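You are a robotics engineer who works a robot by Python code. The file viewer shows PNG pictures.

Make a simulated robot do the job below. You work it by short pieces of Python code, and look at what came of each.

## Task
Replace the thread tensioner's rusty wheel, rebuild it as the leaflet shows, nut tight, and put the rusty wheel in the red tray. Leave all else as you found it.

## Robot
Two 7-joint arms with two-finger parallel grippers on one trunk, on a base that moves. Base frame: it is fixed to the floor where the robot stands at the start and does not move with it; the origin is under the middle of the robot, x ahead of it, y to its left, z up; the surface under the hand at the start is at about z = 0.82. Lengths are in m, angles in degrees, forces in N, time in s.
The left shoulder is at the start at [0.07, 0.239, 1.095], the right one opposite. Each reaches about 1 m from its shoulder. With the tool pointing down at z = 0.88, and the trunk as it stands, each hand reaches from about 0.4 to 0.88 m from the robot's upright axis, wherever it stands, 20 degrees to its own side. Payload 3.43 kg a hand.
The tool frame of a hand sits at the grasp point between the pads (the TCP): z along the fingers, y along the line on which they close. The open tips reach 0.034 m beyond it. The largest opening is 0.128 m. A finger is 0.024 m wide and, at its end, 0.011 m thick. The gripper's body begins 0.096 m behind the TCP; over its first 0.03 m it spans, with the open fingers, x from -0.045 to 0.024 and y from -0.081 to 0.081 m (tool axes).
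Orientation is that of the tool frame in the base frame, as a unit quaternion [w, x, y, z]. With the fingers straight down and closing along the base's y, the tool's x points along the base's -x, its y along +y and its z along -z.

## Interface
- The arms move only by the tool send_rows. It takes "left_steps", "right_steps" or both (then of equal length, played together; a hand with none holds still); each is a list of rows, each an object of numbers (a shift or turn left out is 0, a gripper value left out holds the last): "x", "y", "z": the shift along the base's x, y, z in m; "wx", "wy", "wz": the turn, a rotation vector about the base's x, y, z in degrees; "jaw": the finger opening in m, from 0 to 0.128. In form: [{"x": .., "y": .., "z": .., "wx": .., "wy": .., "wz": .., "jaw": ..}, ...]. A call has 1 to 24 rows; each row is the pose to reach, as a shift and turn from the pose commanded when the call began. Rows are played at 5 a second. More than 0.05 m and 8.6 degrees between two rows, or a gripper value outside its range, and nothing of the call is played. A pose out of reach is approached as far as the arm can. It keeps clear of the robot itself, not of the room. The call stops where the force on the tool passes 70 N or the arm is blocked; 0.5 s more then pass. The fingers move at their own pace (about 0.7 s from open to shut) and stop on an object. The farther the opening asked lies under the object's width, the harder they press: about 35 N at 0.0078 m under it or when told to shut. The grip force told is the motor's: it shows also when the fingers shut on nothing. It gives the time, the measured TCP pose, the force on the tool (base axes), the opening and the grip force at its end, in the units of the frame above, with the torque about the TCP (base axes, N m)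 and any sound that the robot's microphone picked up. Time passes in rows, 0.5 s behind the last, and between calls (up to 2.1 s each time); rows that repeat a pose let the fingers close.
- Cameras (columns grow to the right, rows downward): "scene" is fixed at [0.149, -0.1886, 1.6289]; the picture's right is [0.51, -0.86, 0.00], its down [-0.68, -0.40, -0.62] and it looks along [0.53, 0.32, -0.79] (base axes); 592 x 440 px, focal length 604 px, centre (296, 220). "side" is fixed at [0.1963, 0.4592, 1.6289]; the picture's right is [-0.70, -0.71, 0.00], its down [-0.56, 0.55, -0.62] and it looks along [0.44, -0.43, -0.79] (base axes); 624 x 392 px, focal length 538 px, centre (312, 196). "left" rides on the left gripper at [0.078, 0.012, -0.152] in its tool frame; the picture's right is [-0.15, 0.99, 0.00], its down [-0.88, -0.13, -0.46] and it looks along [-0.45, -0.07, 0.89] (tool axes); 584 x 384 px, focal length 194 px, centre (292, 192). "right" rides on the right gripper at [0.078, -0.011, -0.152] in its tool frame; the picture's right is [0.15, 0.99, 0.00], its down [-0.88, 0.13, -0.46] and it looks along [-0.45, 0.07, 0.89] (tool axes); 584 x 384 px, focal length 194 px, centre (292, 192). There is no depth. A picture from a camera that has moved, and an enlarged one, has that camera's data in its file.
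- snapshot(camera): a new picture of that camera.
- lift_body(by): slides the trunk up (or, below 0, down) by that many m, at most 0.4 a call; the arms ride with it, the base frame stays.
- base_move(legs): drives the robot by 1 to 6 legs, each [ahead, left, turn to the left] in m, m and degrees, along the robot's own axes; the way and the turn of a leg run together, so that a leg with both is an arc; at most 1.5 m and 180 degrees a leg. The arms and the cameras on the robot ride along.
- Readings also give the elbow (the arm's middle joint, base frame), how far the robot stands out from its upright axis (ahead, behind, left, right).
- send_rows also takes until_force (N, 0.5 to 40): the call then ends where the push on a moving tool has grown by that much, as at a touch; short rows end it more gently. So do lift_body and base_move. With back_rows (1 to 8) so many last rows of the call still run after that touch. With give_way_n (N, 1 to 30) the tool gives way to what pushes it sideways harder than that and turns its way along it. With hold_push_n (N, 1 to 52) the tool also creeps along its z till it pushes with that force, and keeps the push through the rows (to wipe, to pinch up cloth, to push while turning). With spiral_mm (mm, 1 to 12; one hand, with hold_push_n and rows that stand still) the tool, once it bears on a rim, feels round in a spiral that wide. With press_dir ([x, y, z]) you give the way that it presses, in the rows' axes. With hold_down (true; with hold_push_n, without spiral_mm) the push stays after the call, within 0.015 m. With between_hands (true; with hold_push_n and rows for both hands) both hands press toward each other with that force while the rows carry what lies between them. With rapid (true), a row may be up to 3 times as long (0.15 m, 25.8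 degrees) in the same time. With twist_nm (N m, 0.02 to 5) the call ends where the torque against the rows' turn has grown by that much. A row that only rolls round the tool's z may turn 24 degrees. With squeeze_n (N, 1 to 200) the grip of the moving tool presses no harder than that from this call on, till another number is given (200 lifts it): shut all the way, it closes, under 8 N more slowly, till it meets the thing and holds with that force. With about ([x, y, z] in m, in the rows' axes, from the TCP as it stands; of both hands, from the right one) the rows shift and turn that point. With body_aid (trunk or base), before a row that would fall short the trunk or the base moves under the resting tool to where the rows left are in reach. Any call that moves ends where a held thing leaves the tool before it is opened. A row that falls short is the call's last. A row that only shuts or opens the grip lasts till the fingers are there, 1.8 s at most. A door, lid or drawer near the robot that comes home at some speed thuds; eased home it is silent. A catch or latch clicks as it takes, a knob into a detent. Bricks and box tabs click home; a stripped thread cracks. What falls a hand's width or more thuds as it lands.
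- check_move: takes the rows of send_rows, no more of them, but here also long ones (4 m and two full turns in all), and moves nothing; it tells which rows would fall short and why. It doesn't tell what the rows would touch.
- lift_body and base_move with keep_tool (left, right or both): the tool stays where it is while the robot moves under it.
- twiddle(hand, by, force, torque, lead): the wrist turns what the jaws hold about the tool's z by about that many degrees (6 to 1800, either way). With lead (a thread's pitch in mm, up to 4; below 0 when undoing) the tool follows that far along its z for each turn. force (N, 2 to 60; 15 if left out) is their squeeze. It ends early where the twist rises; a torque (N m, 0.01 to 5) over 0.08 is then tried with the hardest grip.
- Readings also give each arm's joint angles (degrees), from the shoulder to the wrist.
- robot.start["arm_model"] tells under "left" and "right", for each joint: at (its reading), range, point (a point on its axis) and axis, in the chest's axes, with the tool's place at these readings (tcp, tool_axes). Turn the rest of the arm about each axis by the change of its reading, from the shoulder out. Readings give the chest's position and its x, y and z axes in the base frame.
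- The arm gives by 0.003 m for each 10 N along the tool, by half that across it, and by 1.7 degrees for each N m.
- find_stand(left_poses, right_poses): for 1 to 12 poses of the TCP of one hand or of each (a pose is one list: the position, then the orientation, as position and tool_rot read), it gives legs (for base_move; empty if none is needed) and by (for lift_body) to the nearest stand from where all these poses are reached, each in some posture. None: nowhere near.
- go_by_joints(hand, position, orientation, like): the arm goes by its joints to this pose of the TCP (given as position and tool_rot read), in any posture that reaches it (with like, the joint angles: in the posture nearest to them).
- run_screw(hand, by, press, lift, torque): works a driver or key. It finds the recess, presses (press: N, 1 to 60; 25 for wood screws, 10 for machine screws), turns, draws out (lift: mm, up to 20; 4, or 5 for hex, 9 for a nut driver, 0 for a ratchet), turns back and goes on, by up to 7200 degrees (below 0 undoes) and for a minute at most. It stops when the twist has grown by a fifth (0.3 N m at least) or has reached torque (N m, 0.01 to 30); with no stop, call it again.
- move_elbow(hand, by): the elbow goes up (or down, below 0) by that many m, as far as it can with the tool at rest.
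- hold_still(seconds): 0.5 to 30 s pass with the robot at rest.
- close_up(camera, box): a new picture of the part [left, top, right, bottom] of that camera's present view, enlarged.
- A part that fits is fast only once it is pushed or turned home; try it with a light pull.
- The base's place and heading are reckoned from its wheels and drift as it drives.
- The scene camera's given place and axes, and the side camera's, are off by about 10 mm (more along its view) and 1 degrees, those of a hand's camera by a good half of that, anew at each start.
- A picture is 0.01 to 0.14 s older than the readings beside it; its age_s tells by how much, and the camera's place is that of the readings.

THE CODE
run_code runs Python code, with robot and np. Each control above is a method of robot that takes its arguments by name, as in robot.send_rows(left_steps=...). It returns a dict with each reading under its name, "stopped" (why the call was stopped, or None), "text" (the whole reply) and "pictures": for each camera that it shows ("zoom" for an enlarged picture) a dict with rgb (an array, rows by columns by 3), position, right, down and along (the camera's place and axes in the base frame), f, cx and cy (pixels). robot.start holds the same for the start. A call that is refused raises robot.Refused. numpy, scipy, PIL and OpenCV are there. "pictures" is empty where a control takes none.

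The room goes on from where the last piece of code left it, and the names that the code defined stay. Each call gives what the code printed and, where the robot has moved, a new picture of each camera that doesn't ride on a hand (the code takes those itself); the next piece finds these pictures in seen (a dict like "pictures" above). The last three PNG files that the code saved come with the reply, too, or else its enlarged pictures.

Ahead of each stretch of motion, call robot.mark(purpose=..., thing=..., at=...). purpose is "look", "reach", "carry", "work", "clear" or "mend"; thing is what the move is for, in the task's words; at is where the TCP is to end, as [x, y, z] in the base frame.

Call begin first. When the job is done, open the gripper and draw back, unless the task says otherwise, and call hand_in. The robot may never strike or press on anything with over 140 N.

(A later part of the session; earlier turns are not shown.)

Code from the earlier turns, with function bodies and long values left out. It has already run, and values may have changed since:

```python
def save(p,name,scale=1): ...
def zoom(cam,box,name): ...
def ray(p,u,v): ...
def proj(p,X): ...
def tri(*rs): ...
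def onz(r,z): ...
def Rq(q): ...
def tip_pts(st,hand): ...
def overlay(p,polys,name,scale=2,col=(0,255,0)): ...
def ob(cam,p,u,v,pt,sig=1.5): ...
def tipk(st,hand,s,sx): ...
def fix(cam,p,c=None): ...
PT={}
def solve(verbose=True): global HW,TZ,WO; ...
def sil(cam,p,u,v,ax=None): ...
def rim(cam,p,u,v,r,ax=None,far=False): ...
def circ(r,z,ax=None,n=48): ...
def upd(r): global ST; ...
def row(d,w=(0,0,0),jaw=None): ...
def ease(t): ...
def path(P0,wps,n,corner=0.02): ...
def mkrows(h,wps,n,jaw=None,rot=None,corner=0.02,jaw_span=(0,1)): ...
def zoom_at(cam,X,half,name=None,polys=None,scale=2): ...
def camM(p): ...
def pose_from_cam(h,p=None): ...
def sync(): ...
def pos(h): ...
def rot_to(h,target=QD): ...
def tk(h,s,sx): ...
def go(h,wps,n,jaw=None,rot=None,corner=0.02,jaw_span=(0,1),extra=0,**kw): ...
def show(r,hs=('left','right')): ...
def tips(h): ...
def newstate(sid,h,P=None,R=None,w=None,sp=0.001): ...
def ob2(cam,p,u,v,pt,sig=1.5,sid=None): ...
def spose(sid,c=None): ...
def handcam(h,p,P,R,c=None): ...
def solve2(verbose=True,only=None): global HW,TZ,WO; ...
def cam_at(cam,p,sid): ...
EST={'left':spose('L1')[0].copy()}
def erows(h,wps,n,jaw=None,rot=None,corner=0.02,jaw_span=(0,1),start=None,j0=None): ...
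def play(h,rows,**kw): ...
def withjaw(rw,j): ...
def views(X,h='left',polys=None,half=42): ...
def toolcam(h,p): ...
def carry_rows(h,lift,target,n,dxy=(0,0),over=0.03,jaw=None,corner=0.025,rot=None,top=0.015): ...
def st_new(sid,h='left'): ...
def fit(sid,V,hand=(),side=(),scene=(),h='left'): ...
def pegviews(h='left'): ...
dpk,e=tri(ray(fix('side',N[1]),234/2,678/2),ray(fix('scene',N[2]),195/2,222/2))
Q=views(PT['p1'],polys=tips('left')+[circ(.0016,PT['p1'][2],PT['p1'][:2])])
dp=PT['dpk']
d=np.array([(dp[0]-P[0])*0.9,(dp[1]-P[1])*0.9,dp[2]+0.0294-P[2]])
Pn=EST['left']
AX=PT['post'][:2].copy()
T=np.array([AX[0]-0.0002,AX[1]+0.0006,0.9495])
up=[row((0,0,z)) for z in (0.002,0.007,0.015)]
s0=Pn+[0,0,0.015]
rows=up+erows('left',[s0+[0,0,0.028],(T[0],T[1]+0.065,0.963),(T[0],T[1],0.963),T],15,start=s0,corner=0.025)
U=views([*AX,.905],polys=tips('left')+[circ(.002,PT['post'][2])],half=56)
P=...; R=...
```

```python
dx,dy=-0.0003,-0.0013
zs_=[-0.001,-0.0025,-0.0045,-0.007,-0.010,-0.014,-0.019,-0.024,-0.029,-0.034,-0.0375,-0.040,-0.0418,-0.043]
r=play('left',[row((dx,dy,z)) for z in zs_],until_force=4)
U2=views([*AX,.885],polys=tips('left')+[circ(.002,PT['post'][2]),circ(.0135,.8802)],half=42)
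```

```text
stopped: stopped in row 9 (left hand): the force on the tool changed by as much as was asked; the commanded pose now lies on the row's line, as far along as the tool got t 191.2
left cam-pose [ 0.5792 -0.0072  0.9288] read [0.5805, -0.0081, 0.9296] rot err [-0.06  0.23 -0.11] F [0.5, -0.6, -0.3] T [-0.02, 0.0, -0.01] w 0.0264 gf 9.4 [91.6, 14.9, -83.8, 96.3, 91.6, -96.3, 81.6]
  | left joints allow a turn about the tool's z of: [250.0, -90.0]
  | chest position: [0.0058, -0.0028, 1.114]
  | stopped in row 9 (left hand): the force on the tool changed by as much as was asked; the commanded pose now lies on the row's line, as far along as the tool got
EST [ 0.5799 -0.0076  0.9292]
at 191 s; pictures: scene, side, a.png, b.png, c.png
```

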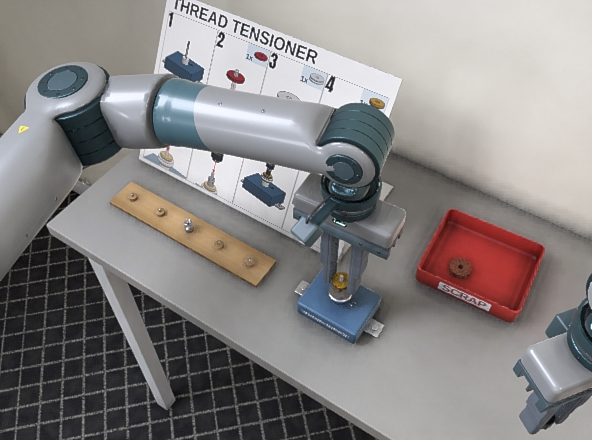

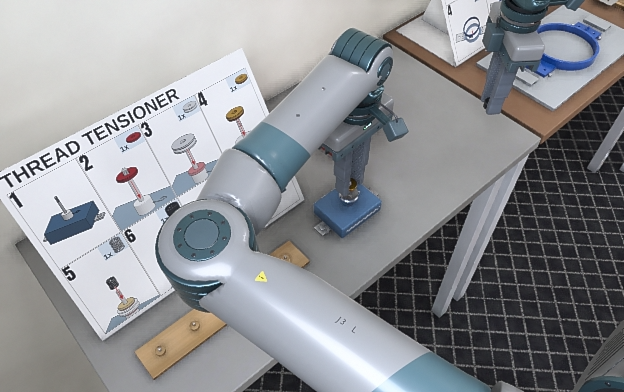

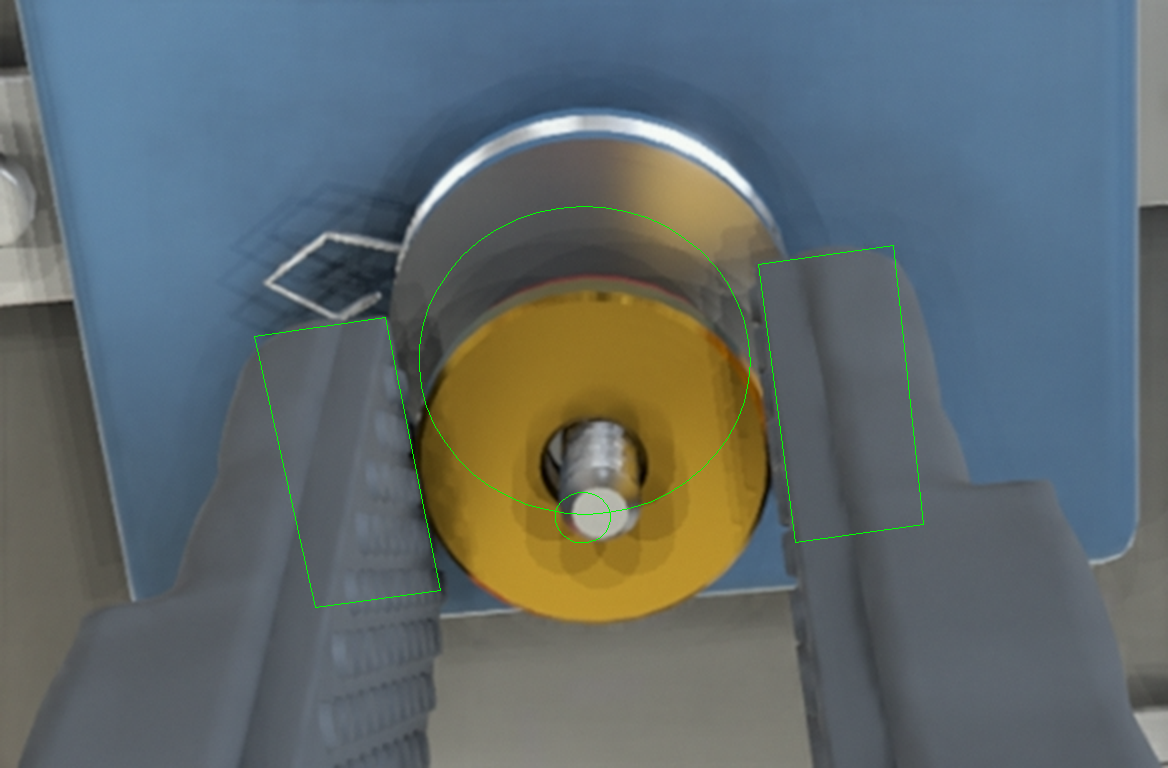

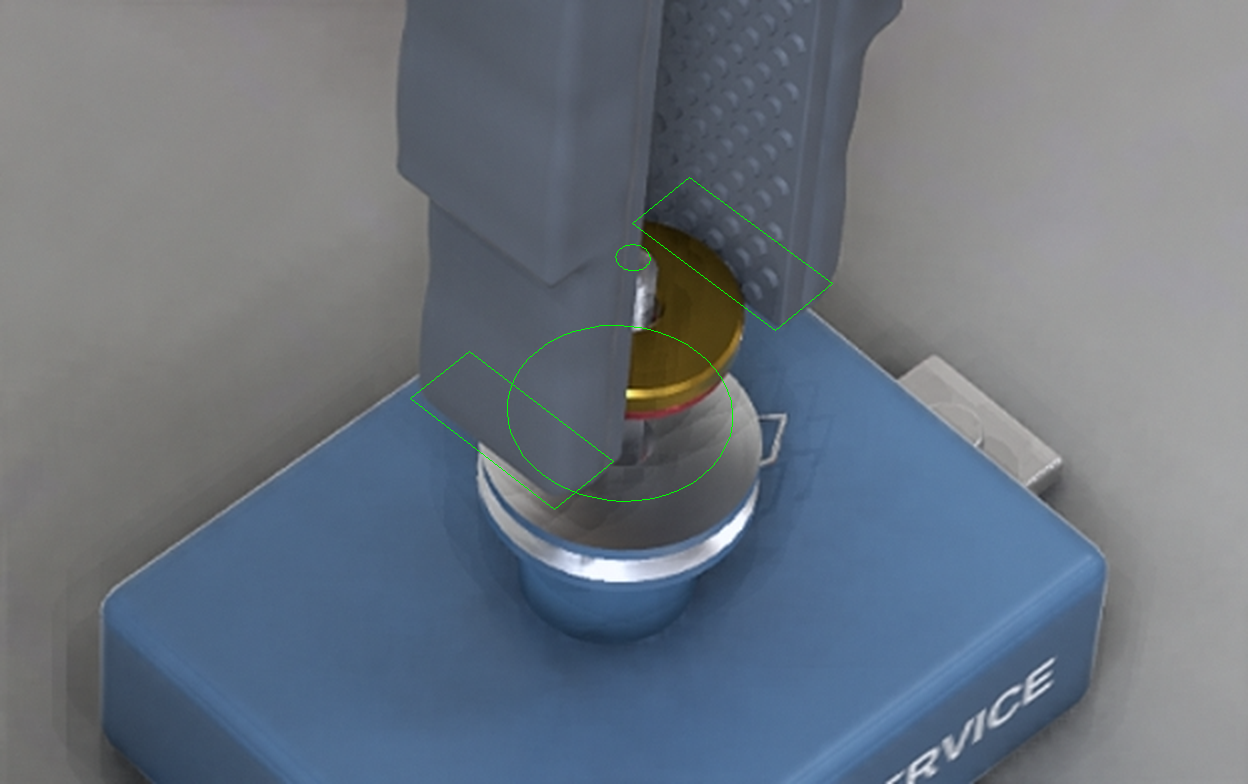

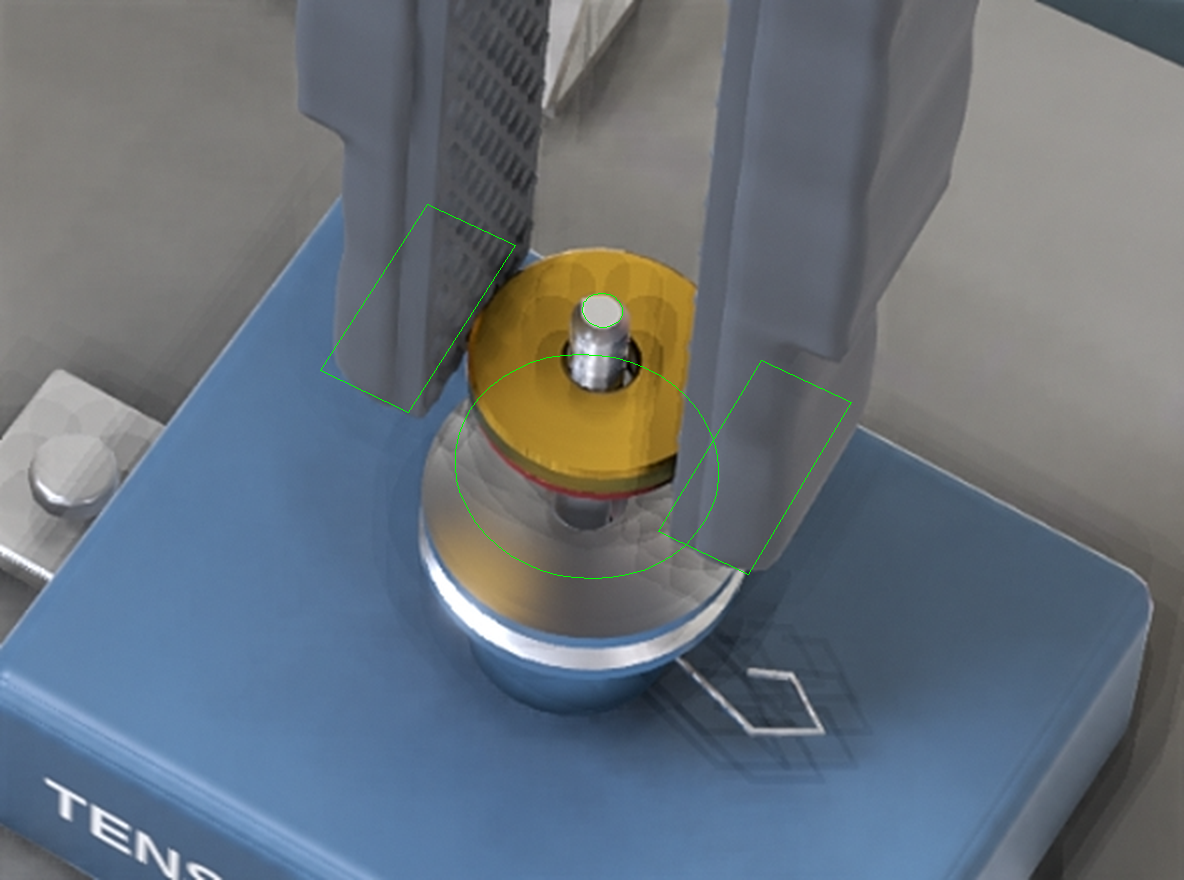

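```python
dx,dy=-0.0002,0.0004
zs_=[-0.002,-0.005,-0.008,-0.011,-0.014,-0.017,-0.019,-0.0205,-0.022]
r=play('left',[row((dx,dy,z)) for z in zs_],until_force=5)
U3=views([*AX,.885],polys=tips('left')+[circ(.002,PT['post'][2]),circ(.0135,.8802)],half=42)
```

```text
stopped: stopped in row 9 (left hand): the force on the tool changed by as much as was asked; the commanded pose now lies on the row's line, as far along as the tool got t 193.6
left cam-pose [ 0.5791 -0.0081  0.9095] read [0.5798, -0.0083, 0.9114] rot err [-0.18  0.2  -0.07] F [-1.0, 1.4, 0.2] T [0.02, 0.03, -0.03] w 0.0264 gf 9.2 [90.0, 15.0, -84.7, 96.5, 90.0, -95.2, 81.5]
  | left joints allow a turn about the tool's z of: [250.0, -90.0]
  | chest position: [0.0057, -0.0027, 1.114]
  | stopped in row 9 (left hand): the force on the tool changed by as much as was asked; the commanded pose now lies on the row's line, as far along as the tool got
EST [ 0.5795 -0.0082  0.9105]
at 194 s; pictures: scene, side, a.png, b.png, c.png
```

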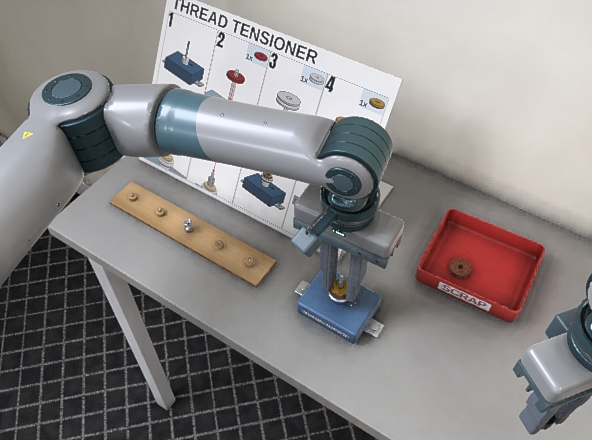

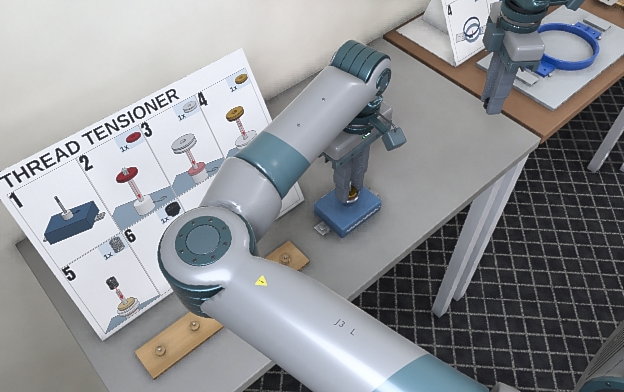

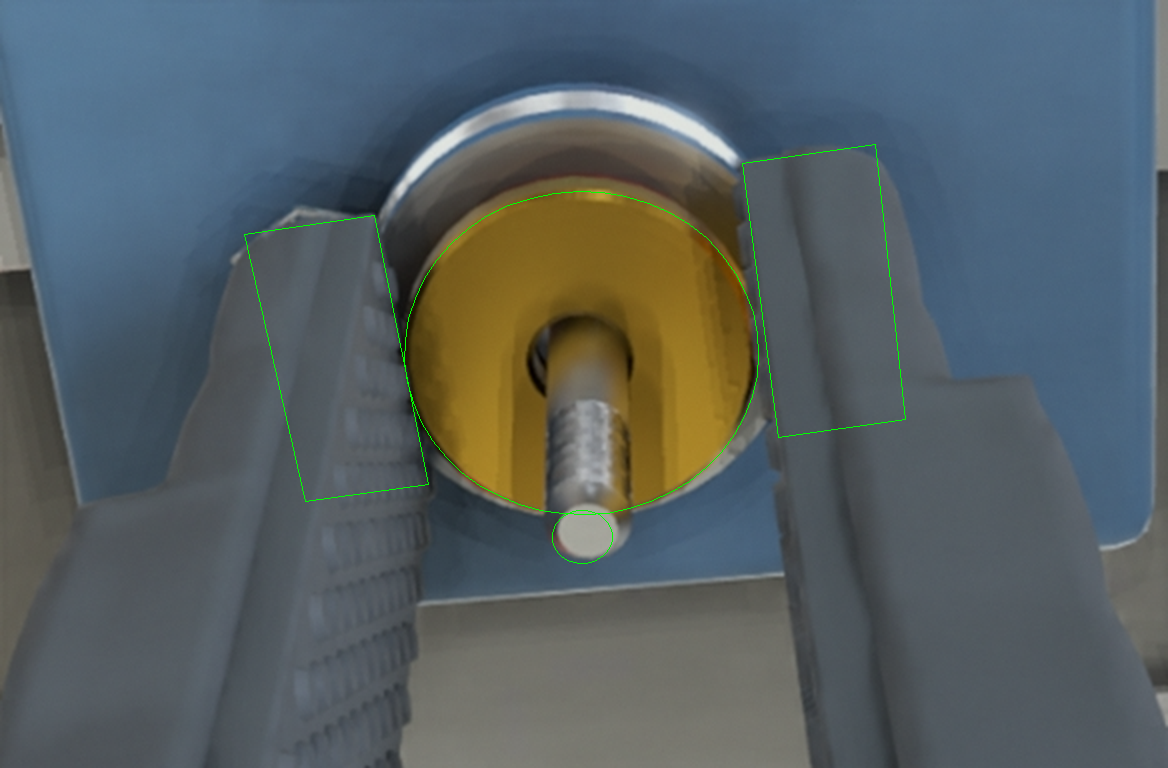

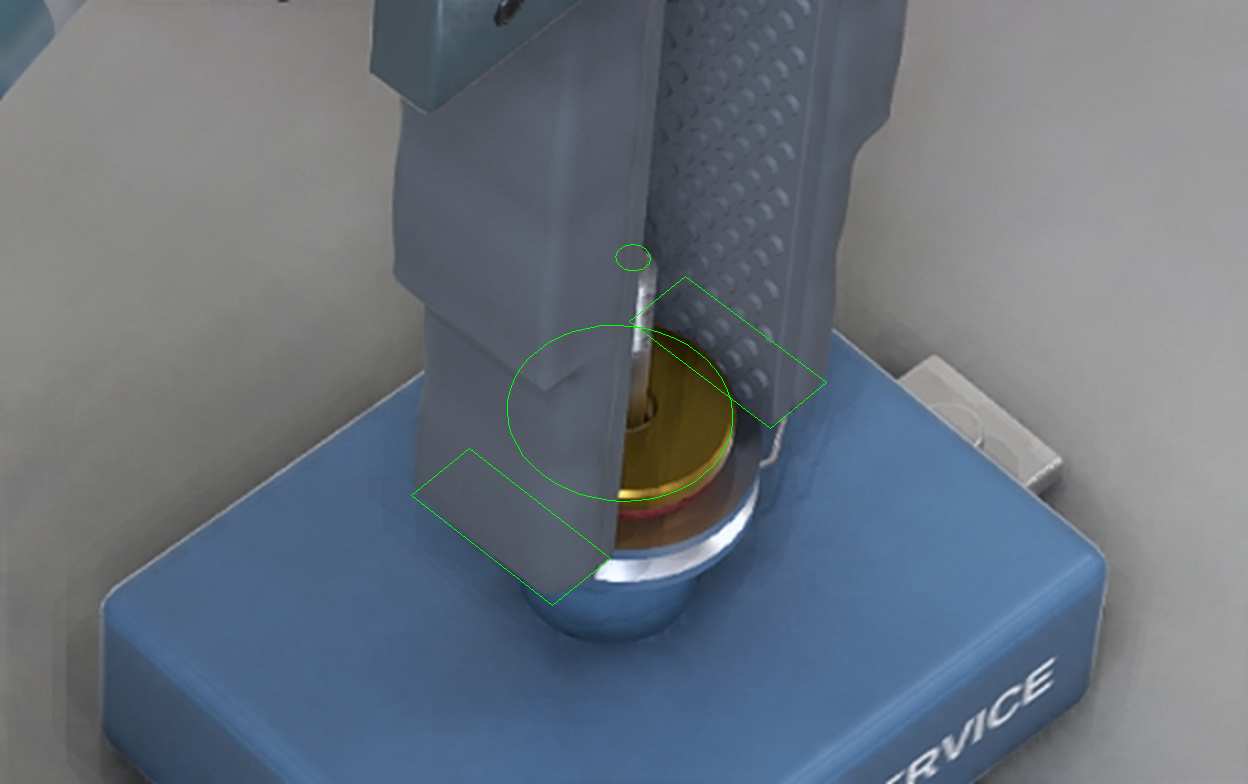

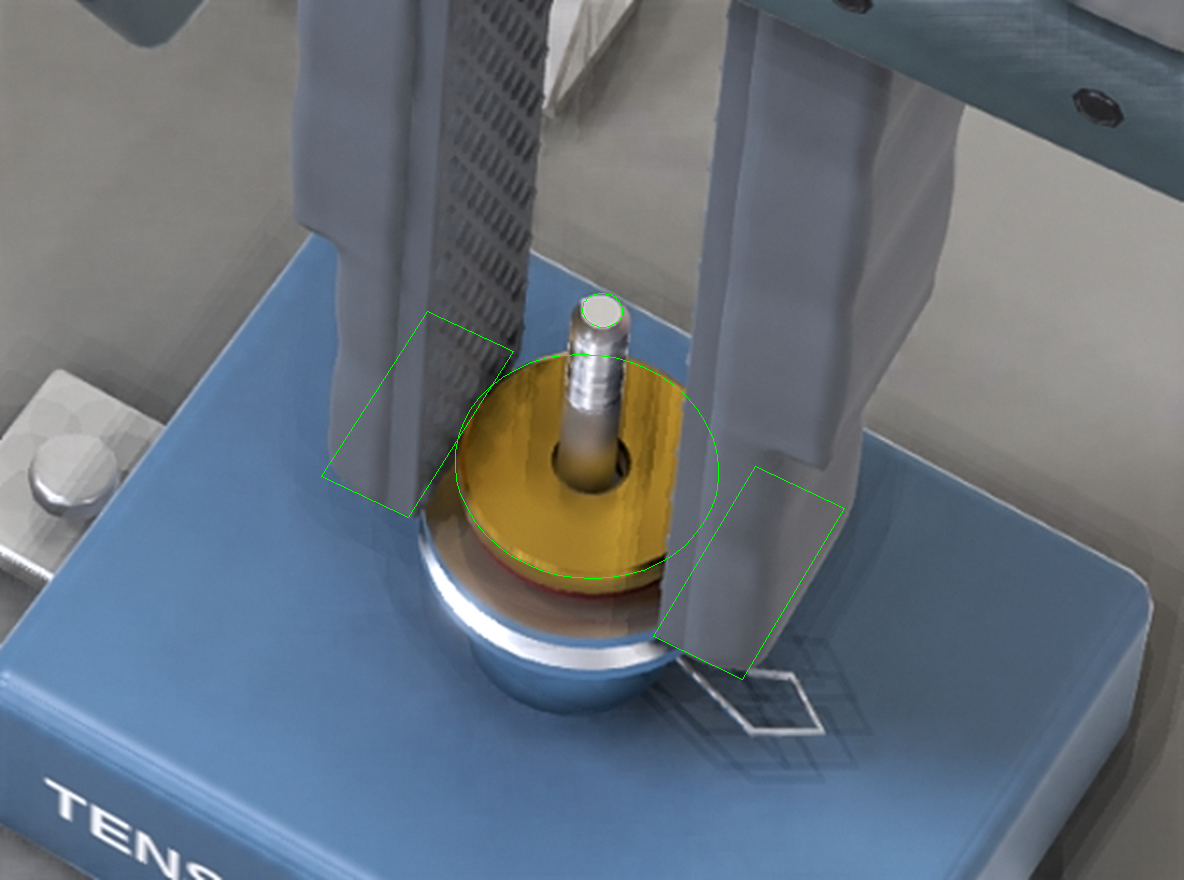

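```python
EST['left']=np.array([0.5796,-0.0087,0.9097]);Pn=EST['left']
robot.mark(purpose='clear',thing='yellow disc',at=list(Pn+[0,0,0.043]))
rows=[row((0,0,0),jaw=0.035),row((0,0,0.004)),row((0,0,0.014)),row((0,0,0.03)),row((0,0,0.043))]
r=play('left',rows)
robot.mark(purpose='reach',thing='spring',at=[0.5844,0.2703,0.8715])
Pn=EST['left'];T=np.array([0.5846,0.2703-0.0003,0.8712])
rows=erows('left',[Pn+[0,0.004,0.007],Pn+[0,0.045,0.007],T+[0,0,0.045],T],16,corner=0.02)
rows[6]['jaw']=0.026
for q in rows: print((Pn+[q['x'],q['y'],q['z']]).round(4),q.get('jaw'))
r=play('left',rows)
V=views(PT['p2'],polys=tips('left')+[circ(.007,0.8497,np.array([0.5844,0.2703]))])
```

```text
stopped: None t 195.4
left cam-pose [ 0.5758 -0.0073  0.9533] read [0.577, -0.0073, 0.9529] rot err [-0.14  0.05 -0.15] F [-0.3, -0.8, 0.0] T [-0.01, 0.0, 0.0] w 0.0352 gf 0.0 [93.1, 14.8, -82.2, 96.1, 93.4, -98.2, 81.8]
  | left joints allow a turn about the tool's z of: [250.0, -90.0]
  | chest position: [0.0059, -0.0028, 1.114]
EST [ 0.5796 -0.0087  0.9527]
[ 0.5796 -0.0069  0.9559] None
[0.5796 0.0025 0.9592] None
[0.5796 0.0185 0.9597] None
[0.5797 0.0392 0.9585] None
[0.5802 0.0634 0.9546] None
[0.5808 0.0904 0.9496] None
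[0.5814 0.1192 0.9443] 0.026
[0.582  0.1489 0.9387] None
[0.5826 0.1786 0.9332] None
[0.5833 0.2074 0.9278] None
[0.5838 0.2344 0.9228] None
[0.5843 0.2582 0.9173] None
[0.5846 0.2696 0.9011] None
[0.5846 0.27   0.8851] None
[0.5846 0.27   0.8748] None
[0.5846 0.27   0.8712] None
stopped: None t 199.4
left cam-pose [0.5834 0.2734 0.8709] read [0.5849, 0.2709, 0.871] rot err [ 0.01  0.15 -0.04] F [0.7, -0.6, 1.2] T [0.02, 0.0, 0.03] w 0.0262 gf 0.1 [83.8, 48.8, -82.4, 107.7, 86.6, -93.7, 58.4]
  | left joints allow a turn about the tool's z of: [230.0, -110.0]
  | chest position: [0.0034, -0.0001, 1.1167]
EST [0.5846 0.27   0.8712]
at 199 s; pictures: scene, side, a.png, b.png, c.png
```

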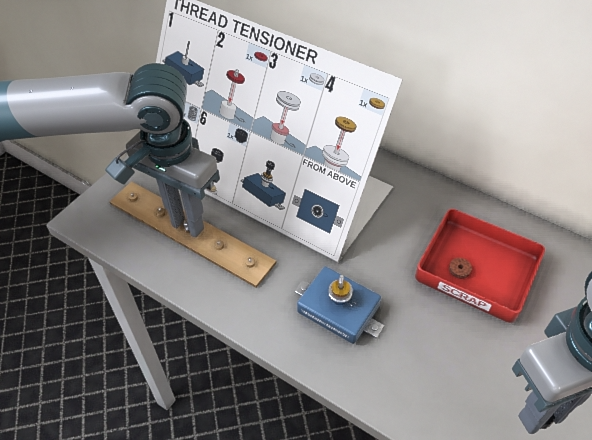

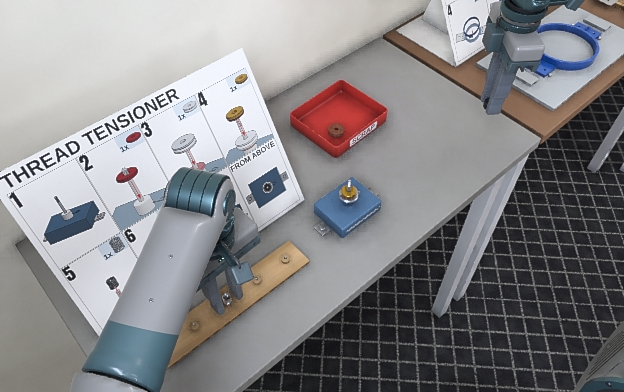

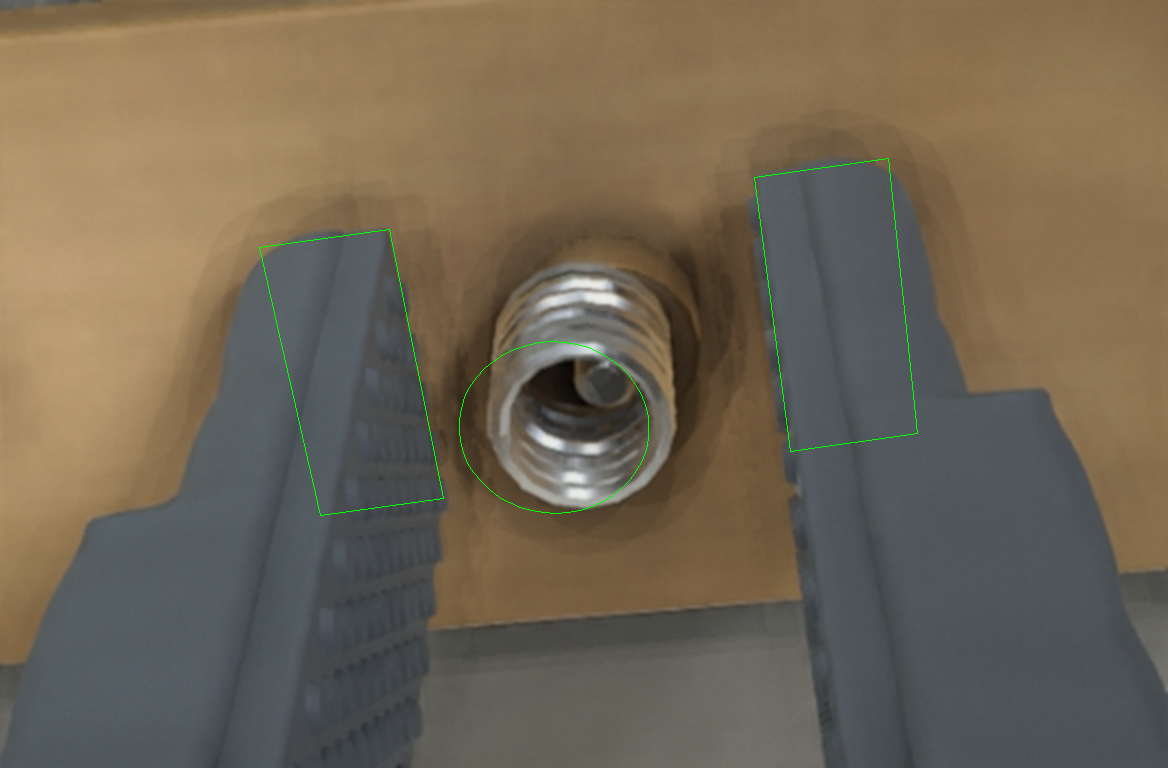

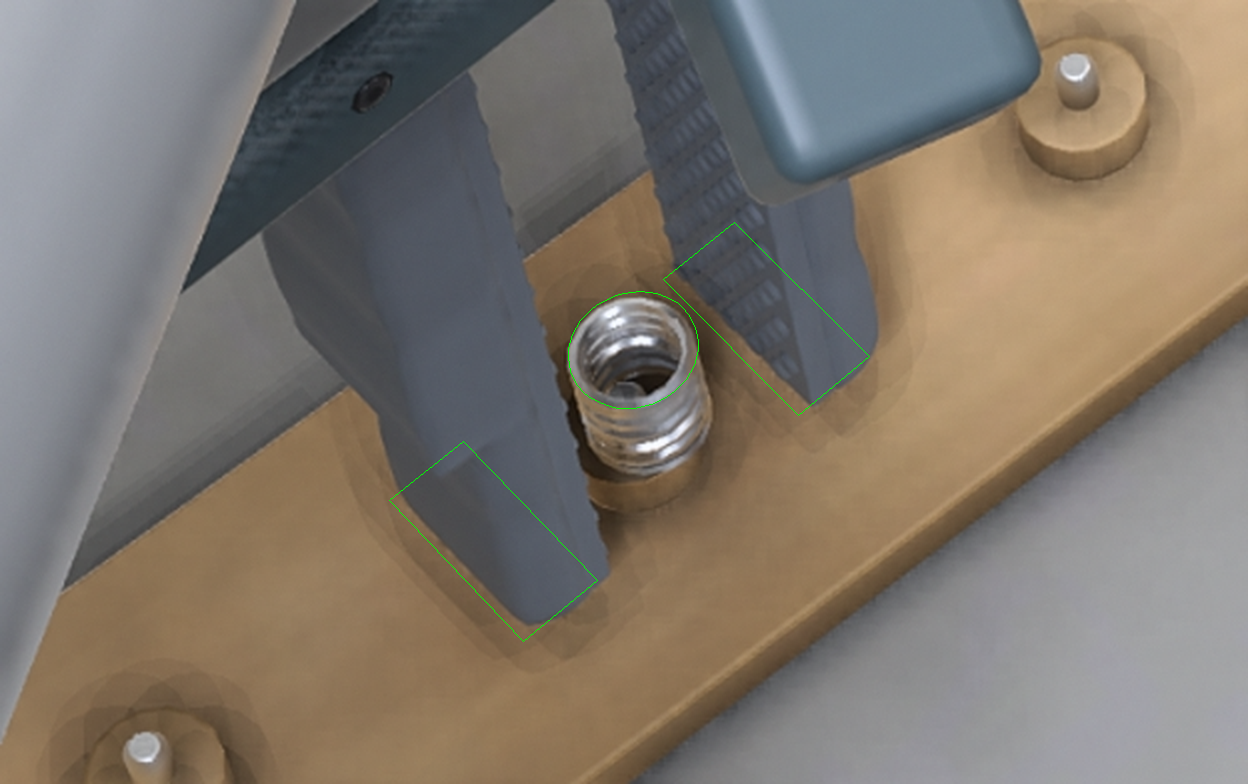

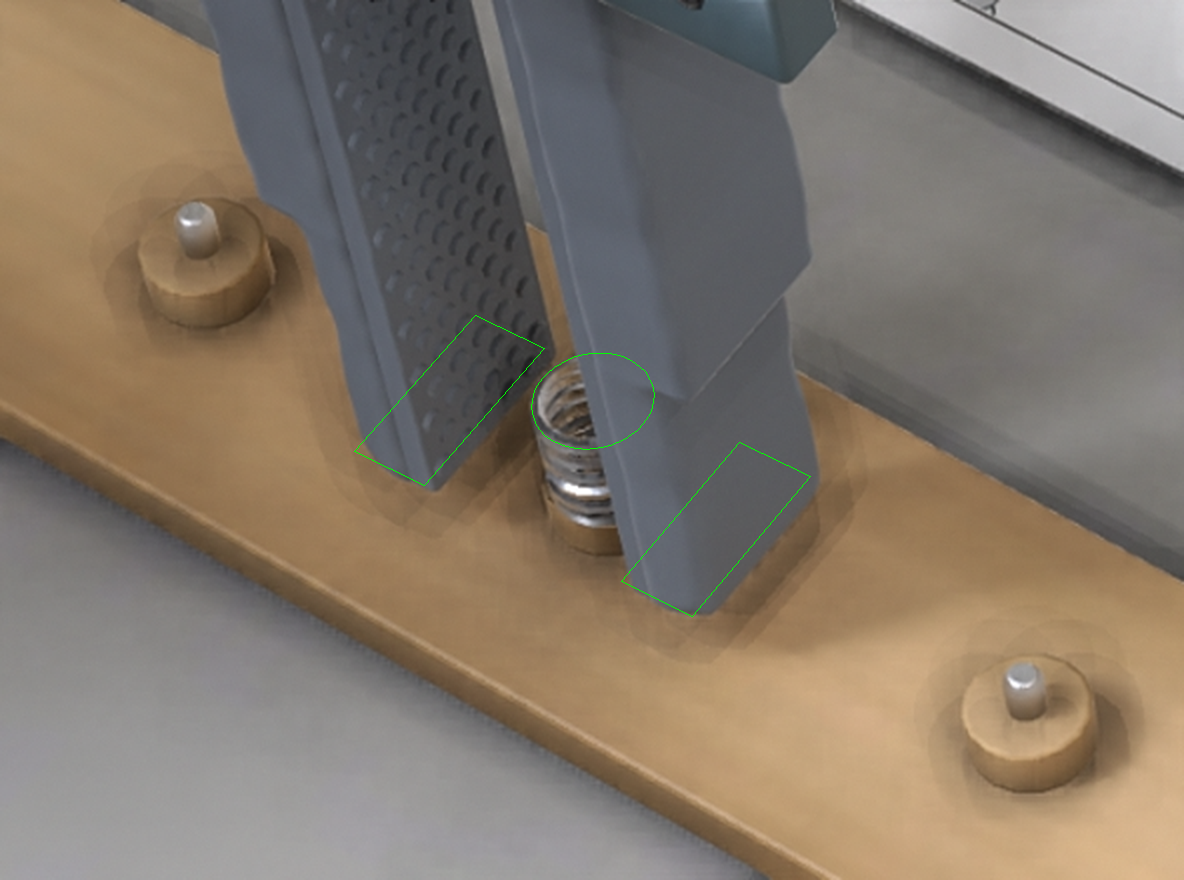

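```python
PT['spk']=np.array([0.5844,0.2703,0.8497])
P,R=fit('L14',V,hand=[((-1,1),389,229),((1,1),755,177),('p2',603,382),('spk',581,424)],side=[((-1,1),810,405),('spk',633,351)],scene=[((1,1),434,492),((1,-1),552,354)])
sp=PT['spk'];d=np.array([(sp[0]-P[0])*0.8,(sp[1]-P[1])*0.8,0]);print(sp,d)
SZ=P[2]-sp[2];print('spring top under tcp',SZ)
r=play('left',[row(d),row(d),row(d,jaw=0.0)],squeeze_n=8)
assert 0.011<r['left_grip_width']<0.016
robot.mark(purpose='carry',thing='spring',at=[AX[0],AX[1],0.918])
Pn=EST['left'];T=np.array([AX[0],AX[1]-0.0003,0.9525])
up=[row((0,0,z)) for z in (0.002,0.007,0.015)]
s0=Pn+[0,0,0.015]
rows=up+erows('left',[s0+[0,0,0.028],(T[0],T[1]+0.07,0.966),(T[0],T[1],0.966),T],17,start=s0,corner=0.025)
r=play('left',rows)
W=views([*AX,.905],polys=tips('left')+[circ(.002,PT['post'][2])],half=56)
```

```text
L14 [0.5834 0.2719 0.8711] [-0.03 -0.13  0.09] corr [-0.0008 -0.0002  0.0001] tip centre [0.5834 0.2719 0.8371]
[0.5834 0.271  0.8517] [ 0.     -0.0008  0.    ]
spring top under tcp 0.019325696402982206
stopped: None t 201.2
left cam-pose [0.5838 0.2699 0.8698] read [0.5837, 0.2697, 0.8696] rot err [-0.1  -0.1  -0.03] F [0.2, 2.1, 0.8] T [0.06, -0.02, -0.01] w 0.0131 gf 5.4 [83.7, 48.5, -82.4, 107.6, 86.6, -93.9, 58.7]
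  | left_mean force: [-0.19, 0.29, 0.14]
  | right_mean force: [0.06, -0.04, -0.13]
  | left joints allow a turn about the tool's z of: [230.0, -110.0]
  | chest position: [0.0034, 0.0001, 1.1167]
EST [0.5834 0.2712 0.8711]
stopped: None t 206.5
left cam-pose [ 0.58   -0.0102  0.9519] read [0.58, -0.0105, 0.9523] rot err [0.23 0.14 0.01] F [-1.3, 0.8, 0.3] T [-0.02, -0.04, -0.04] w 0.0131 gf 5.8 [93.1, 14.6, -82.1, 95.4, 93.4, -98.1, 81.3]
  | left joints allow a turn about the tool's z of: [250.0, -90.0]
  | chest position: [0.005, -0.0024, 1.1124]
EST [ 0.5796 -0.0083  0.9525]
at 206 s; pictures: scene, side, a.png, b.png, c.png
```

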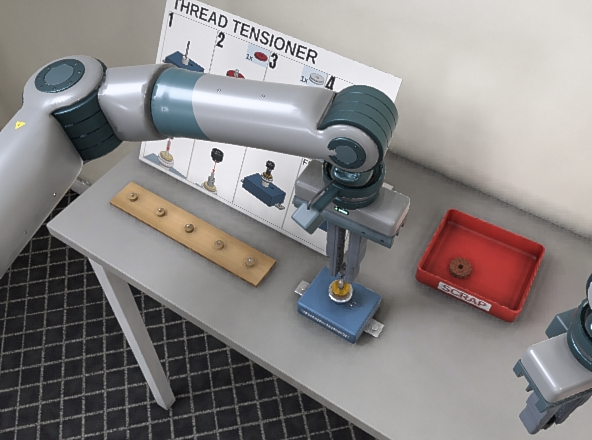

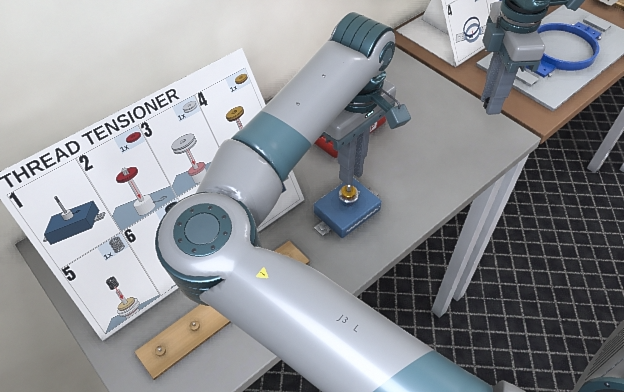

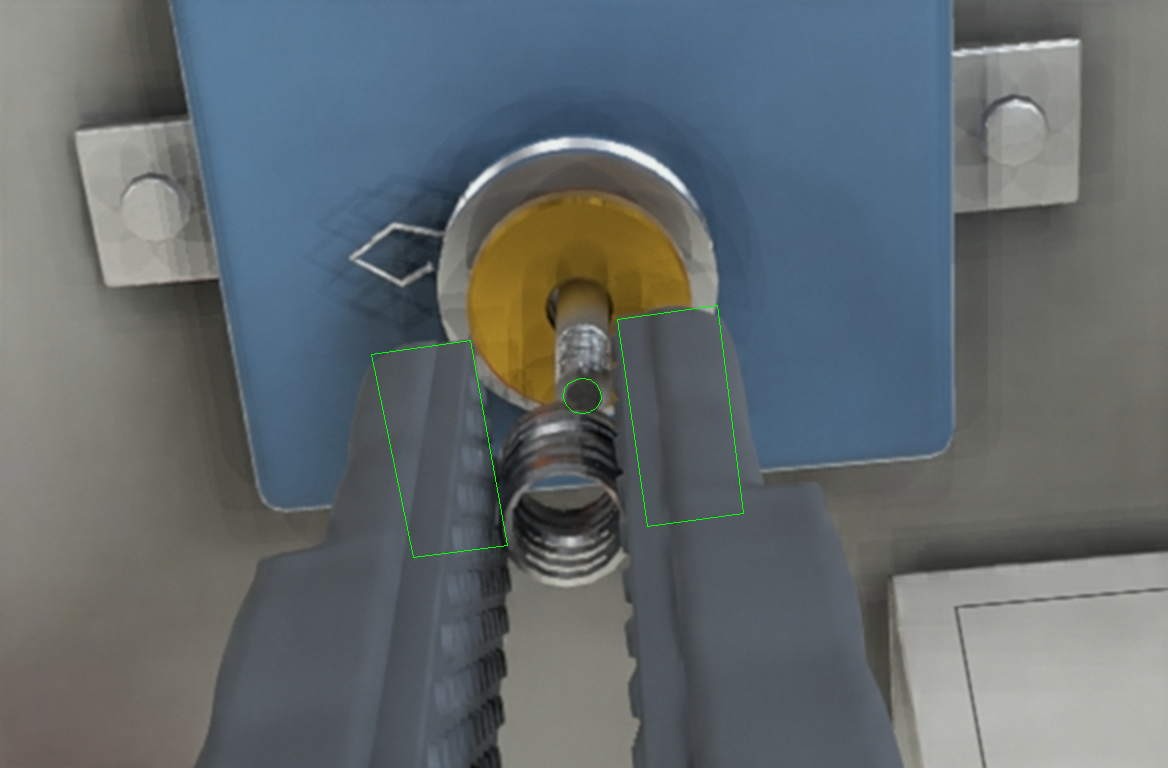

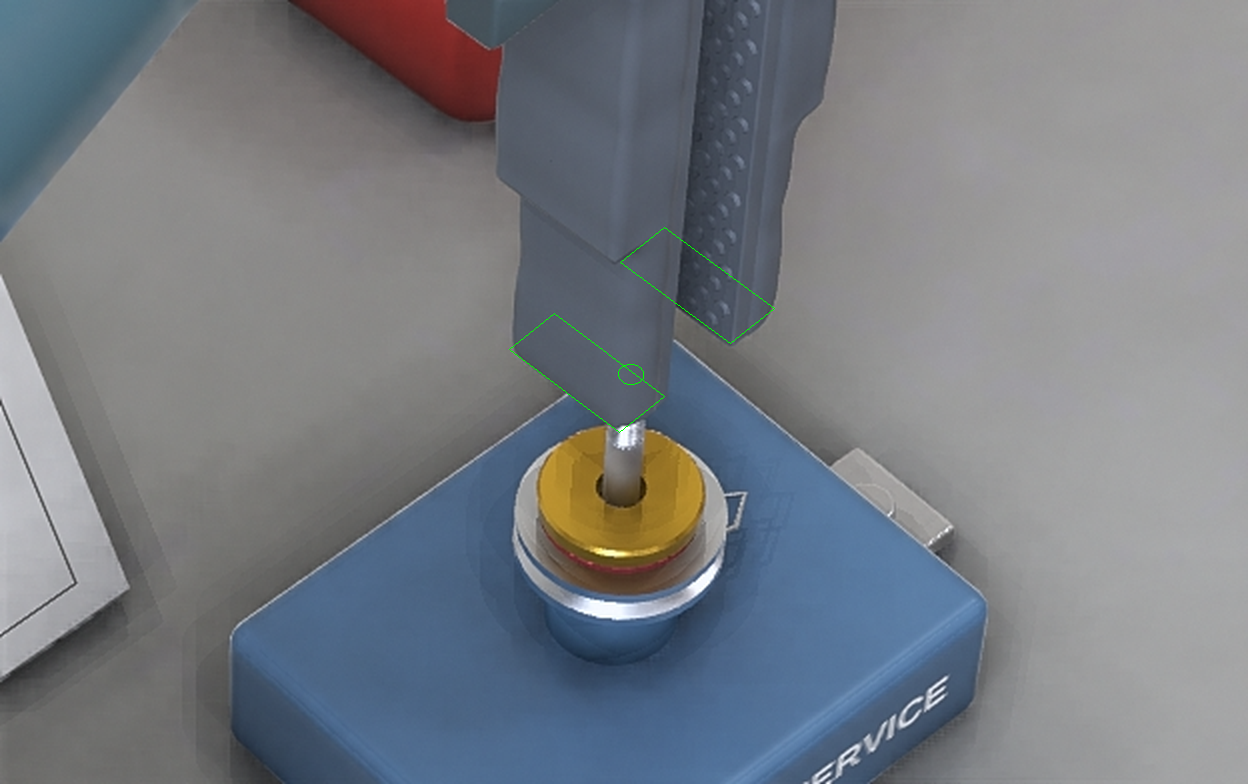

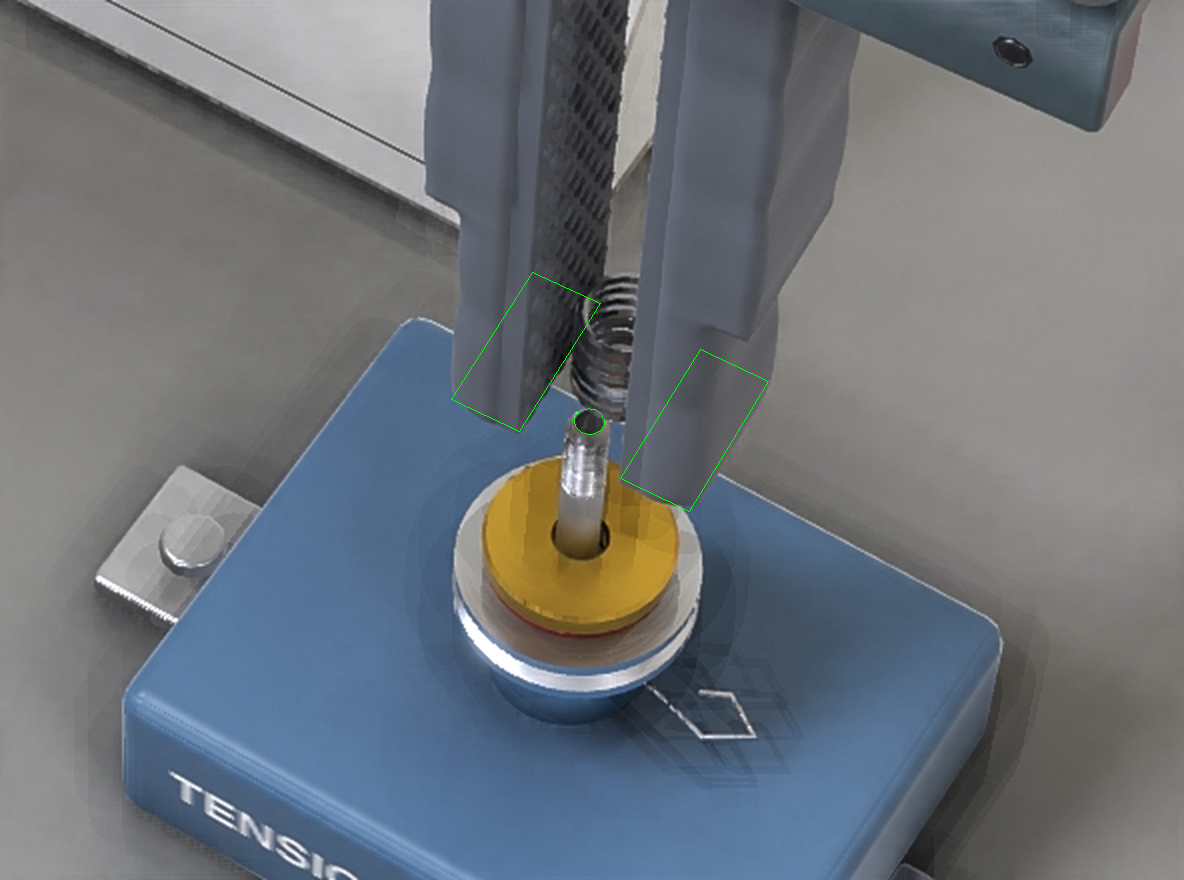

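```python
P,R=fit('L15',W,hand=[((-1,1),471,340),((1,1),618,320),('boltL',1015,131),('boltR',155,207),('wire',351,258),('post',583,396)],side=[((-1,1),730,345)],scene=[((1,1),520,431),((-1,1),621,478),('post',589,421),('boltL',193,541)])
Z1=zoom_at('left',P+[0.003,0,-0.03],20);Z2=zoom_at('scene',P+[0.003,0,-0.03],20)
c=cam_at('left',Z1,'L15')
top=onz(ray(cam_at('left',W[0],'L15'),566/2,531/2),P[2]-0.0200);print(top,top-P)
polys=[circ(.007,top[2],top[:2]),circ(.007,top[2]-.017,top[:2])]
overlay(c,polys,'a.png');overlay(fix('scene',Z2),polys,'b.png');save(Z1,'c.png',2)
```

```text
L15 [ 0.58   -0.0103  0.9519] [-0.18 -0.14 -0.01] corr [ 0.      0.0001 -0.0002] tip centre [ 0.5801 -0.0104  0.9179]
[ 0.5842 -0.0104  0.9319] [ 0.0041 -0.0001 -0.02  ]
at 206 s; pictures: a.png, b.png, c.png
```

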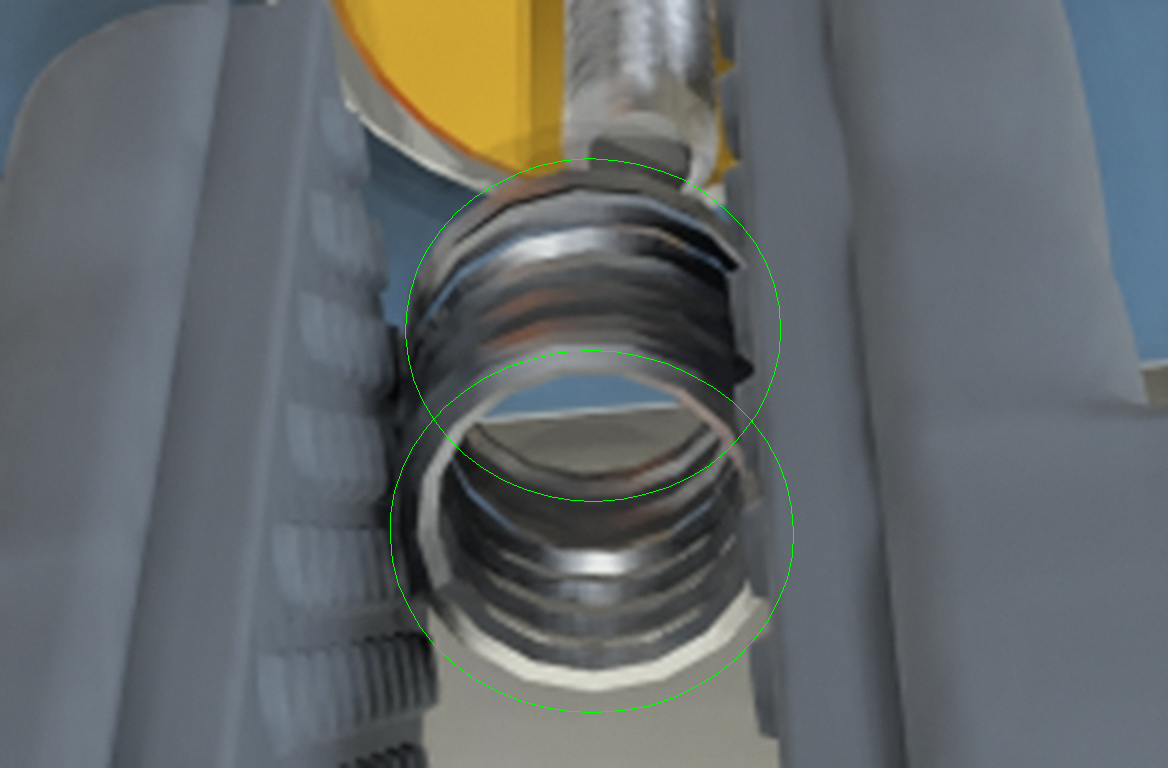

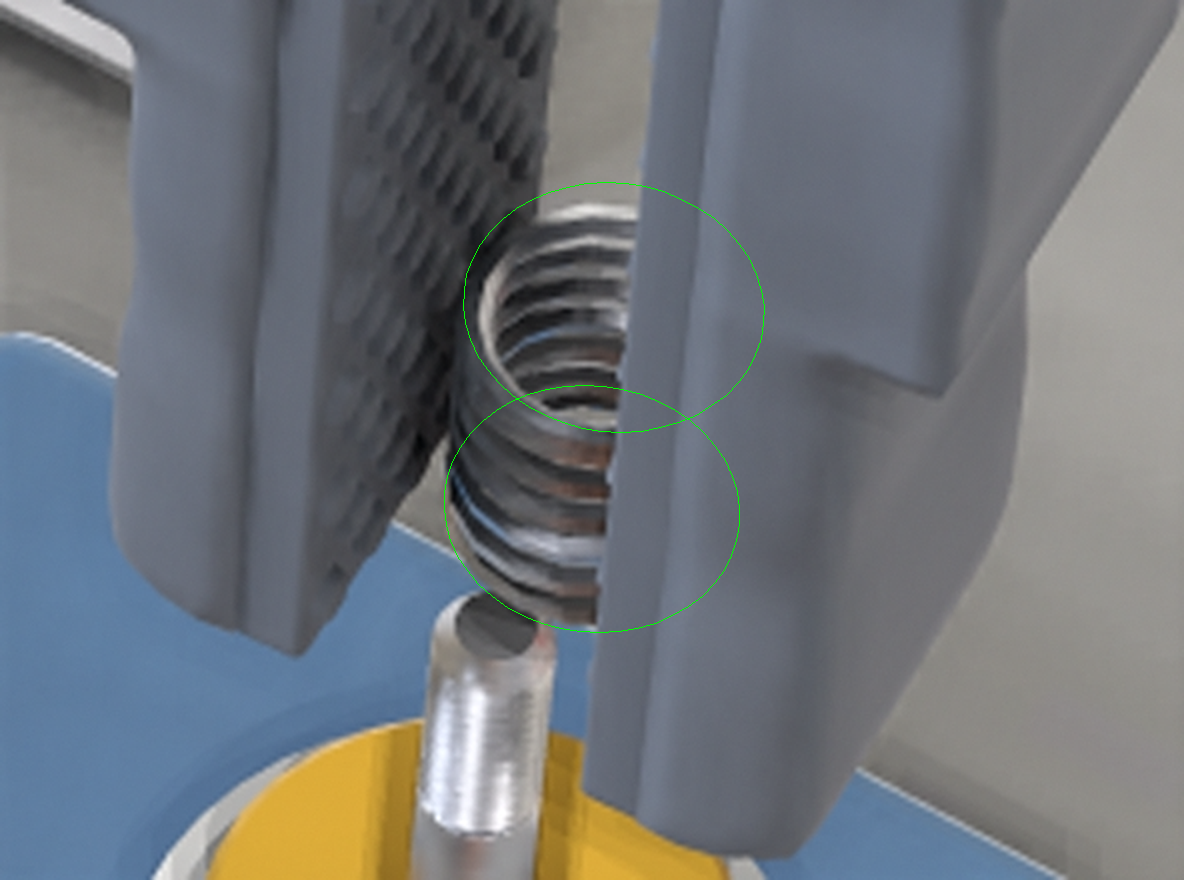

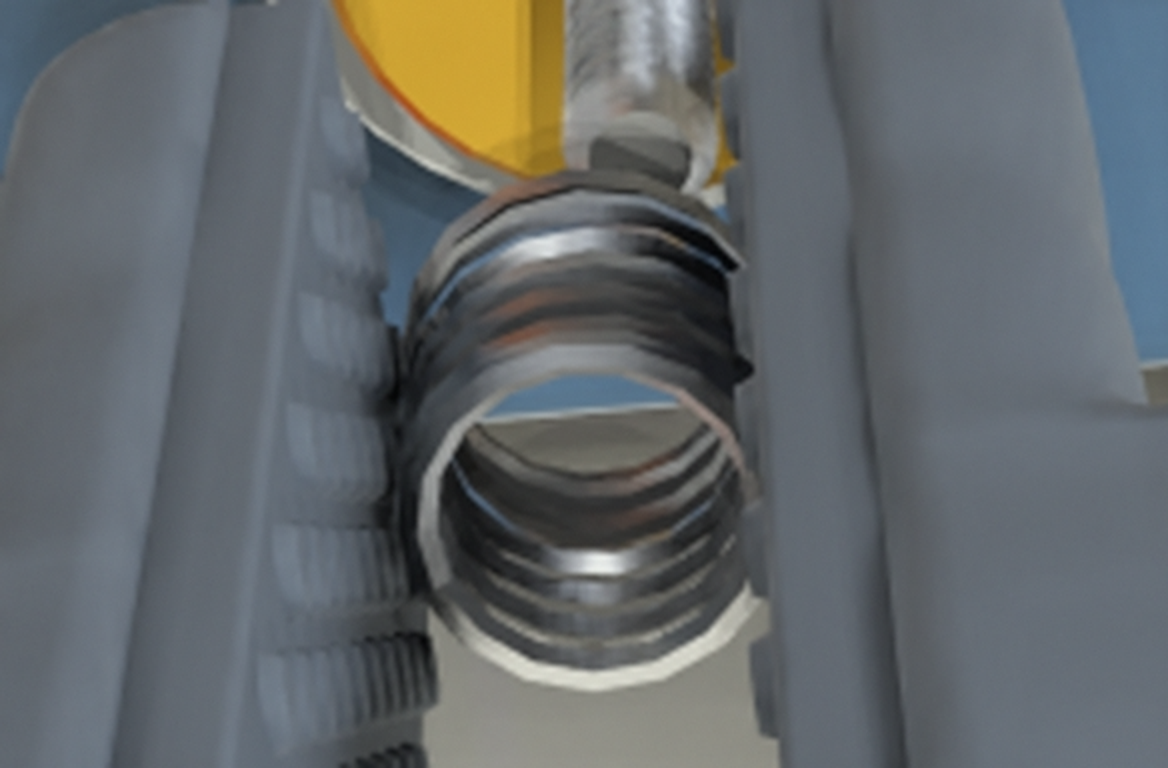

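```python
d=np.array([-0.0040,0.0019,-0.003])
r=play('left',[row(d*[0.5,0.5,0.3]),row(d*[0.9,0.9,0.7]),row(d)],until_force=3)
W2=views([*AX,.905],polys=tips('left')+[circ(.002,PT['post'][2])],half=56)
```

```text
stopped: None t 207.4
left cam-pose [ 0.575  -0.0078  0.9521] read [0.5762, -0.0085, 0.9523] rot err [0.12 0.1  0.04] F [-0.3, -0.1, 0.4] T [0.0, 0.01, 0.01] w 0.0131 gf 5.2 [93.0, 14.9, -82.0, 96.4, 93.4, -98.1, 82.0]
  | left joints allow a turn about the tool's z of: [250.0, -90.0]
  | chest position: [0.005, -0.0024, 1.1124]
EST [ 0.576  -0.0084  0.9489]
at 207 s; pictures: scene, side, a.png, b.png, c.png
```

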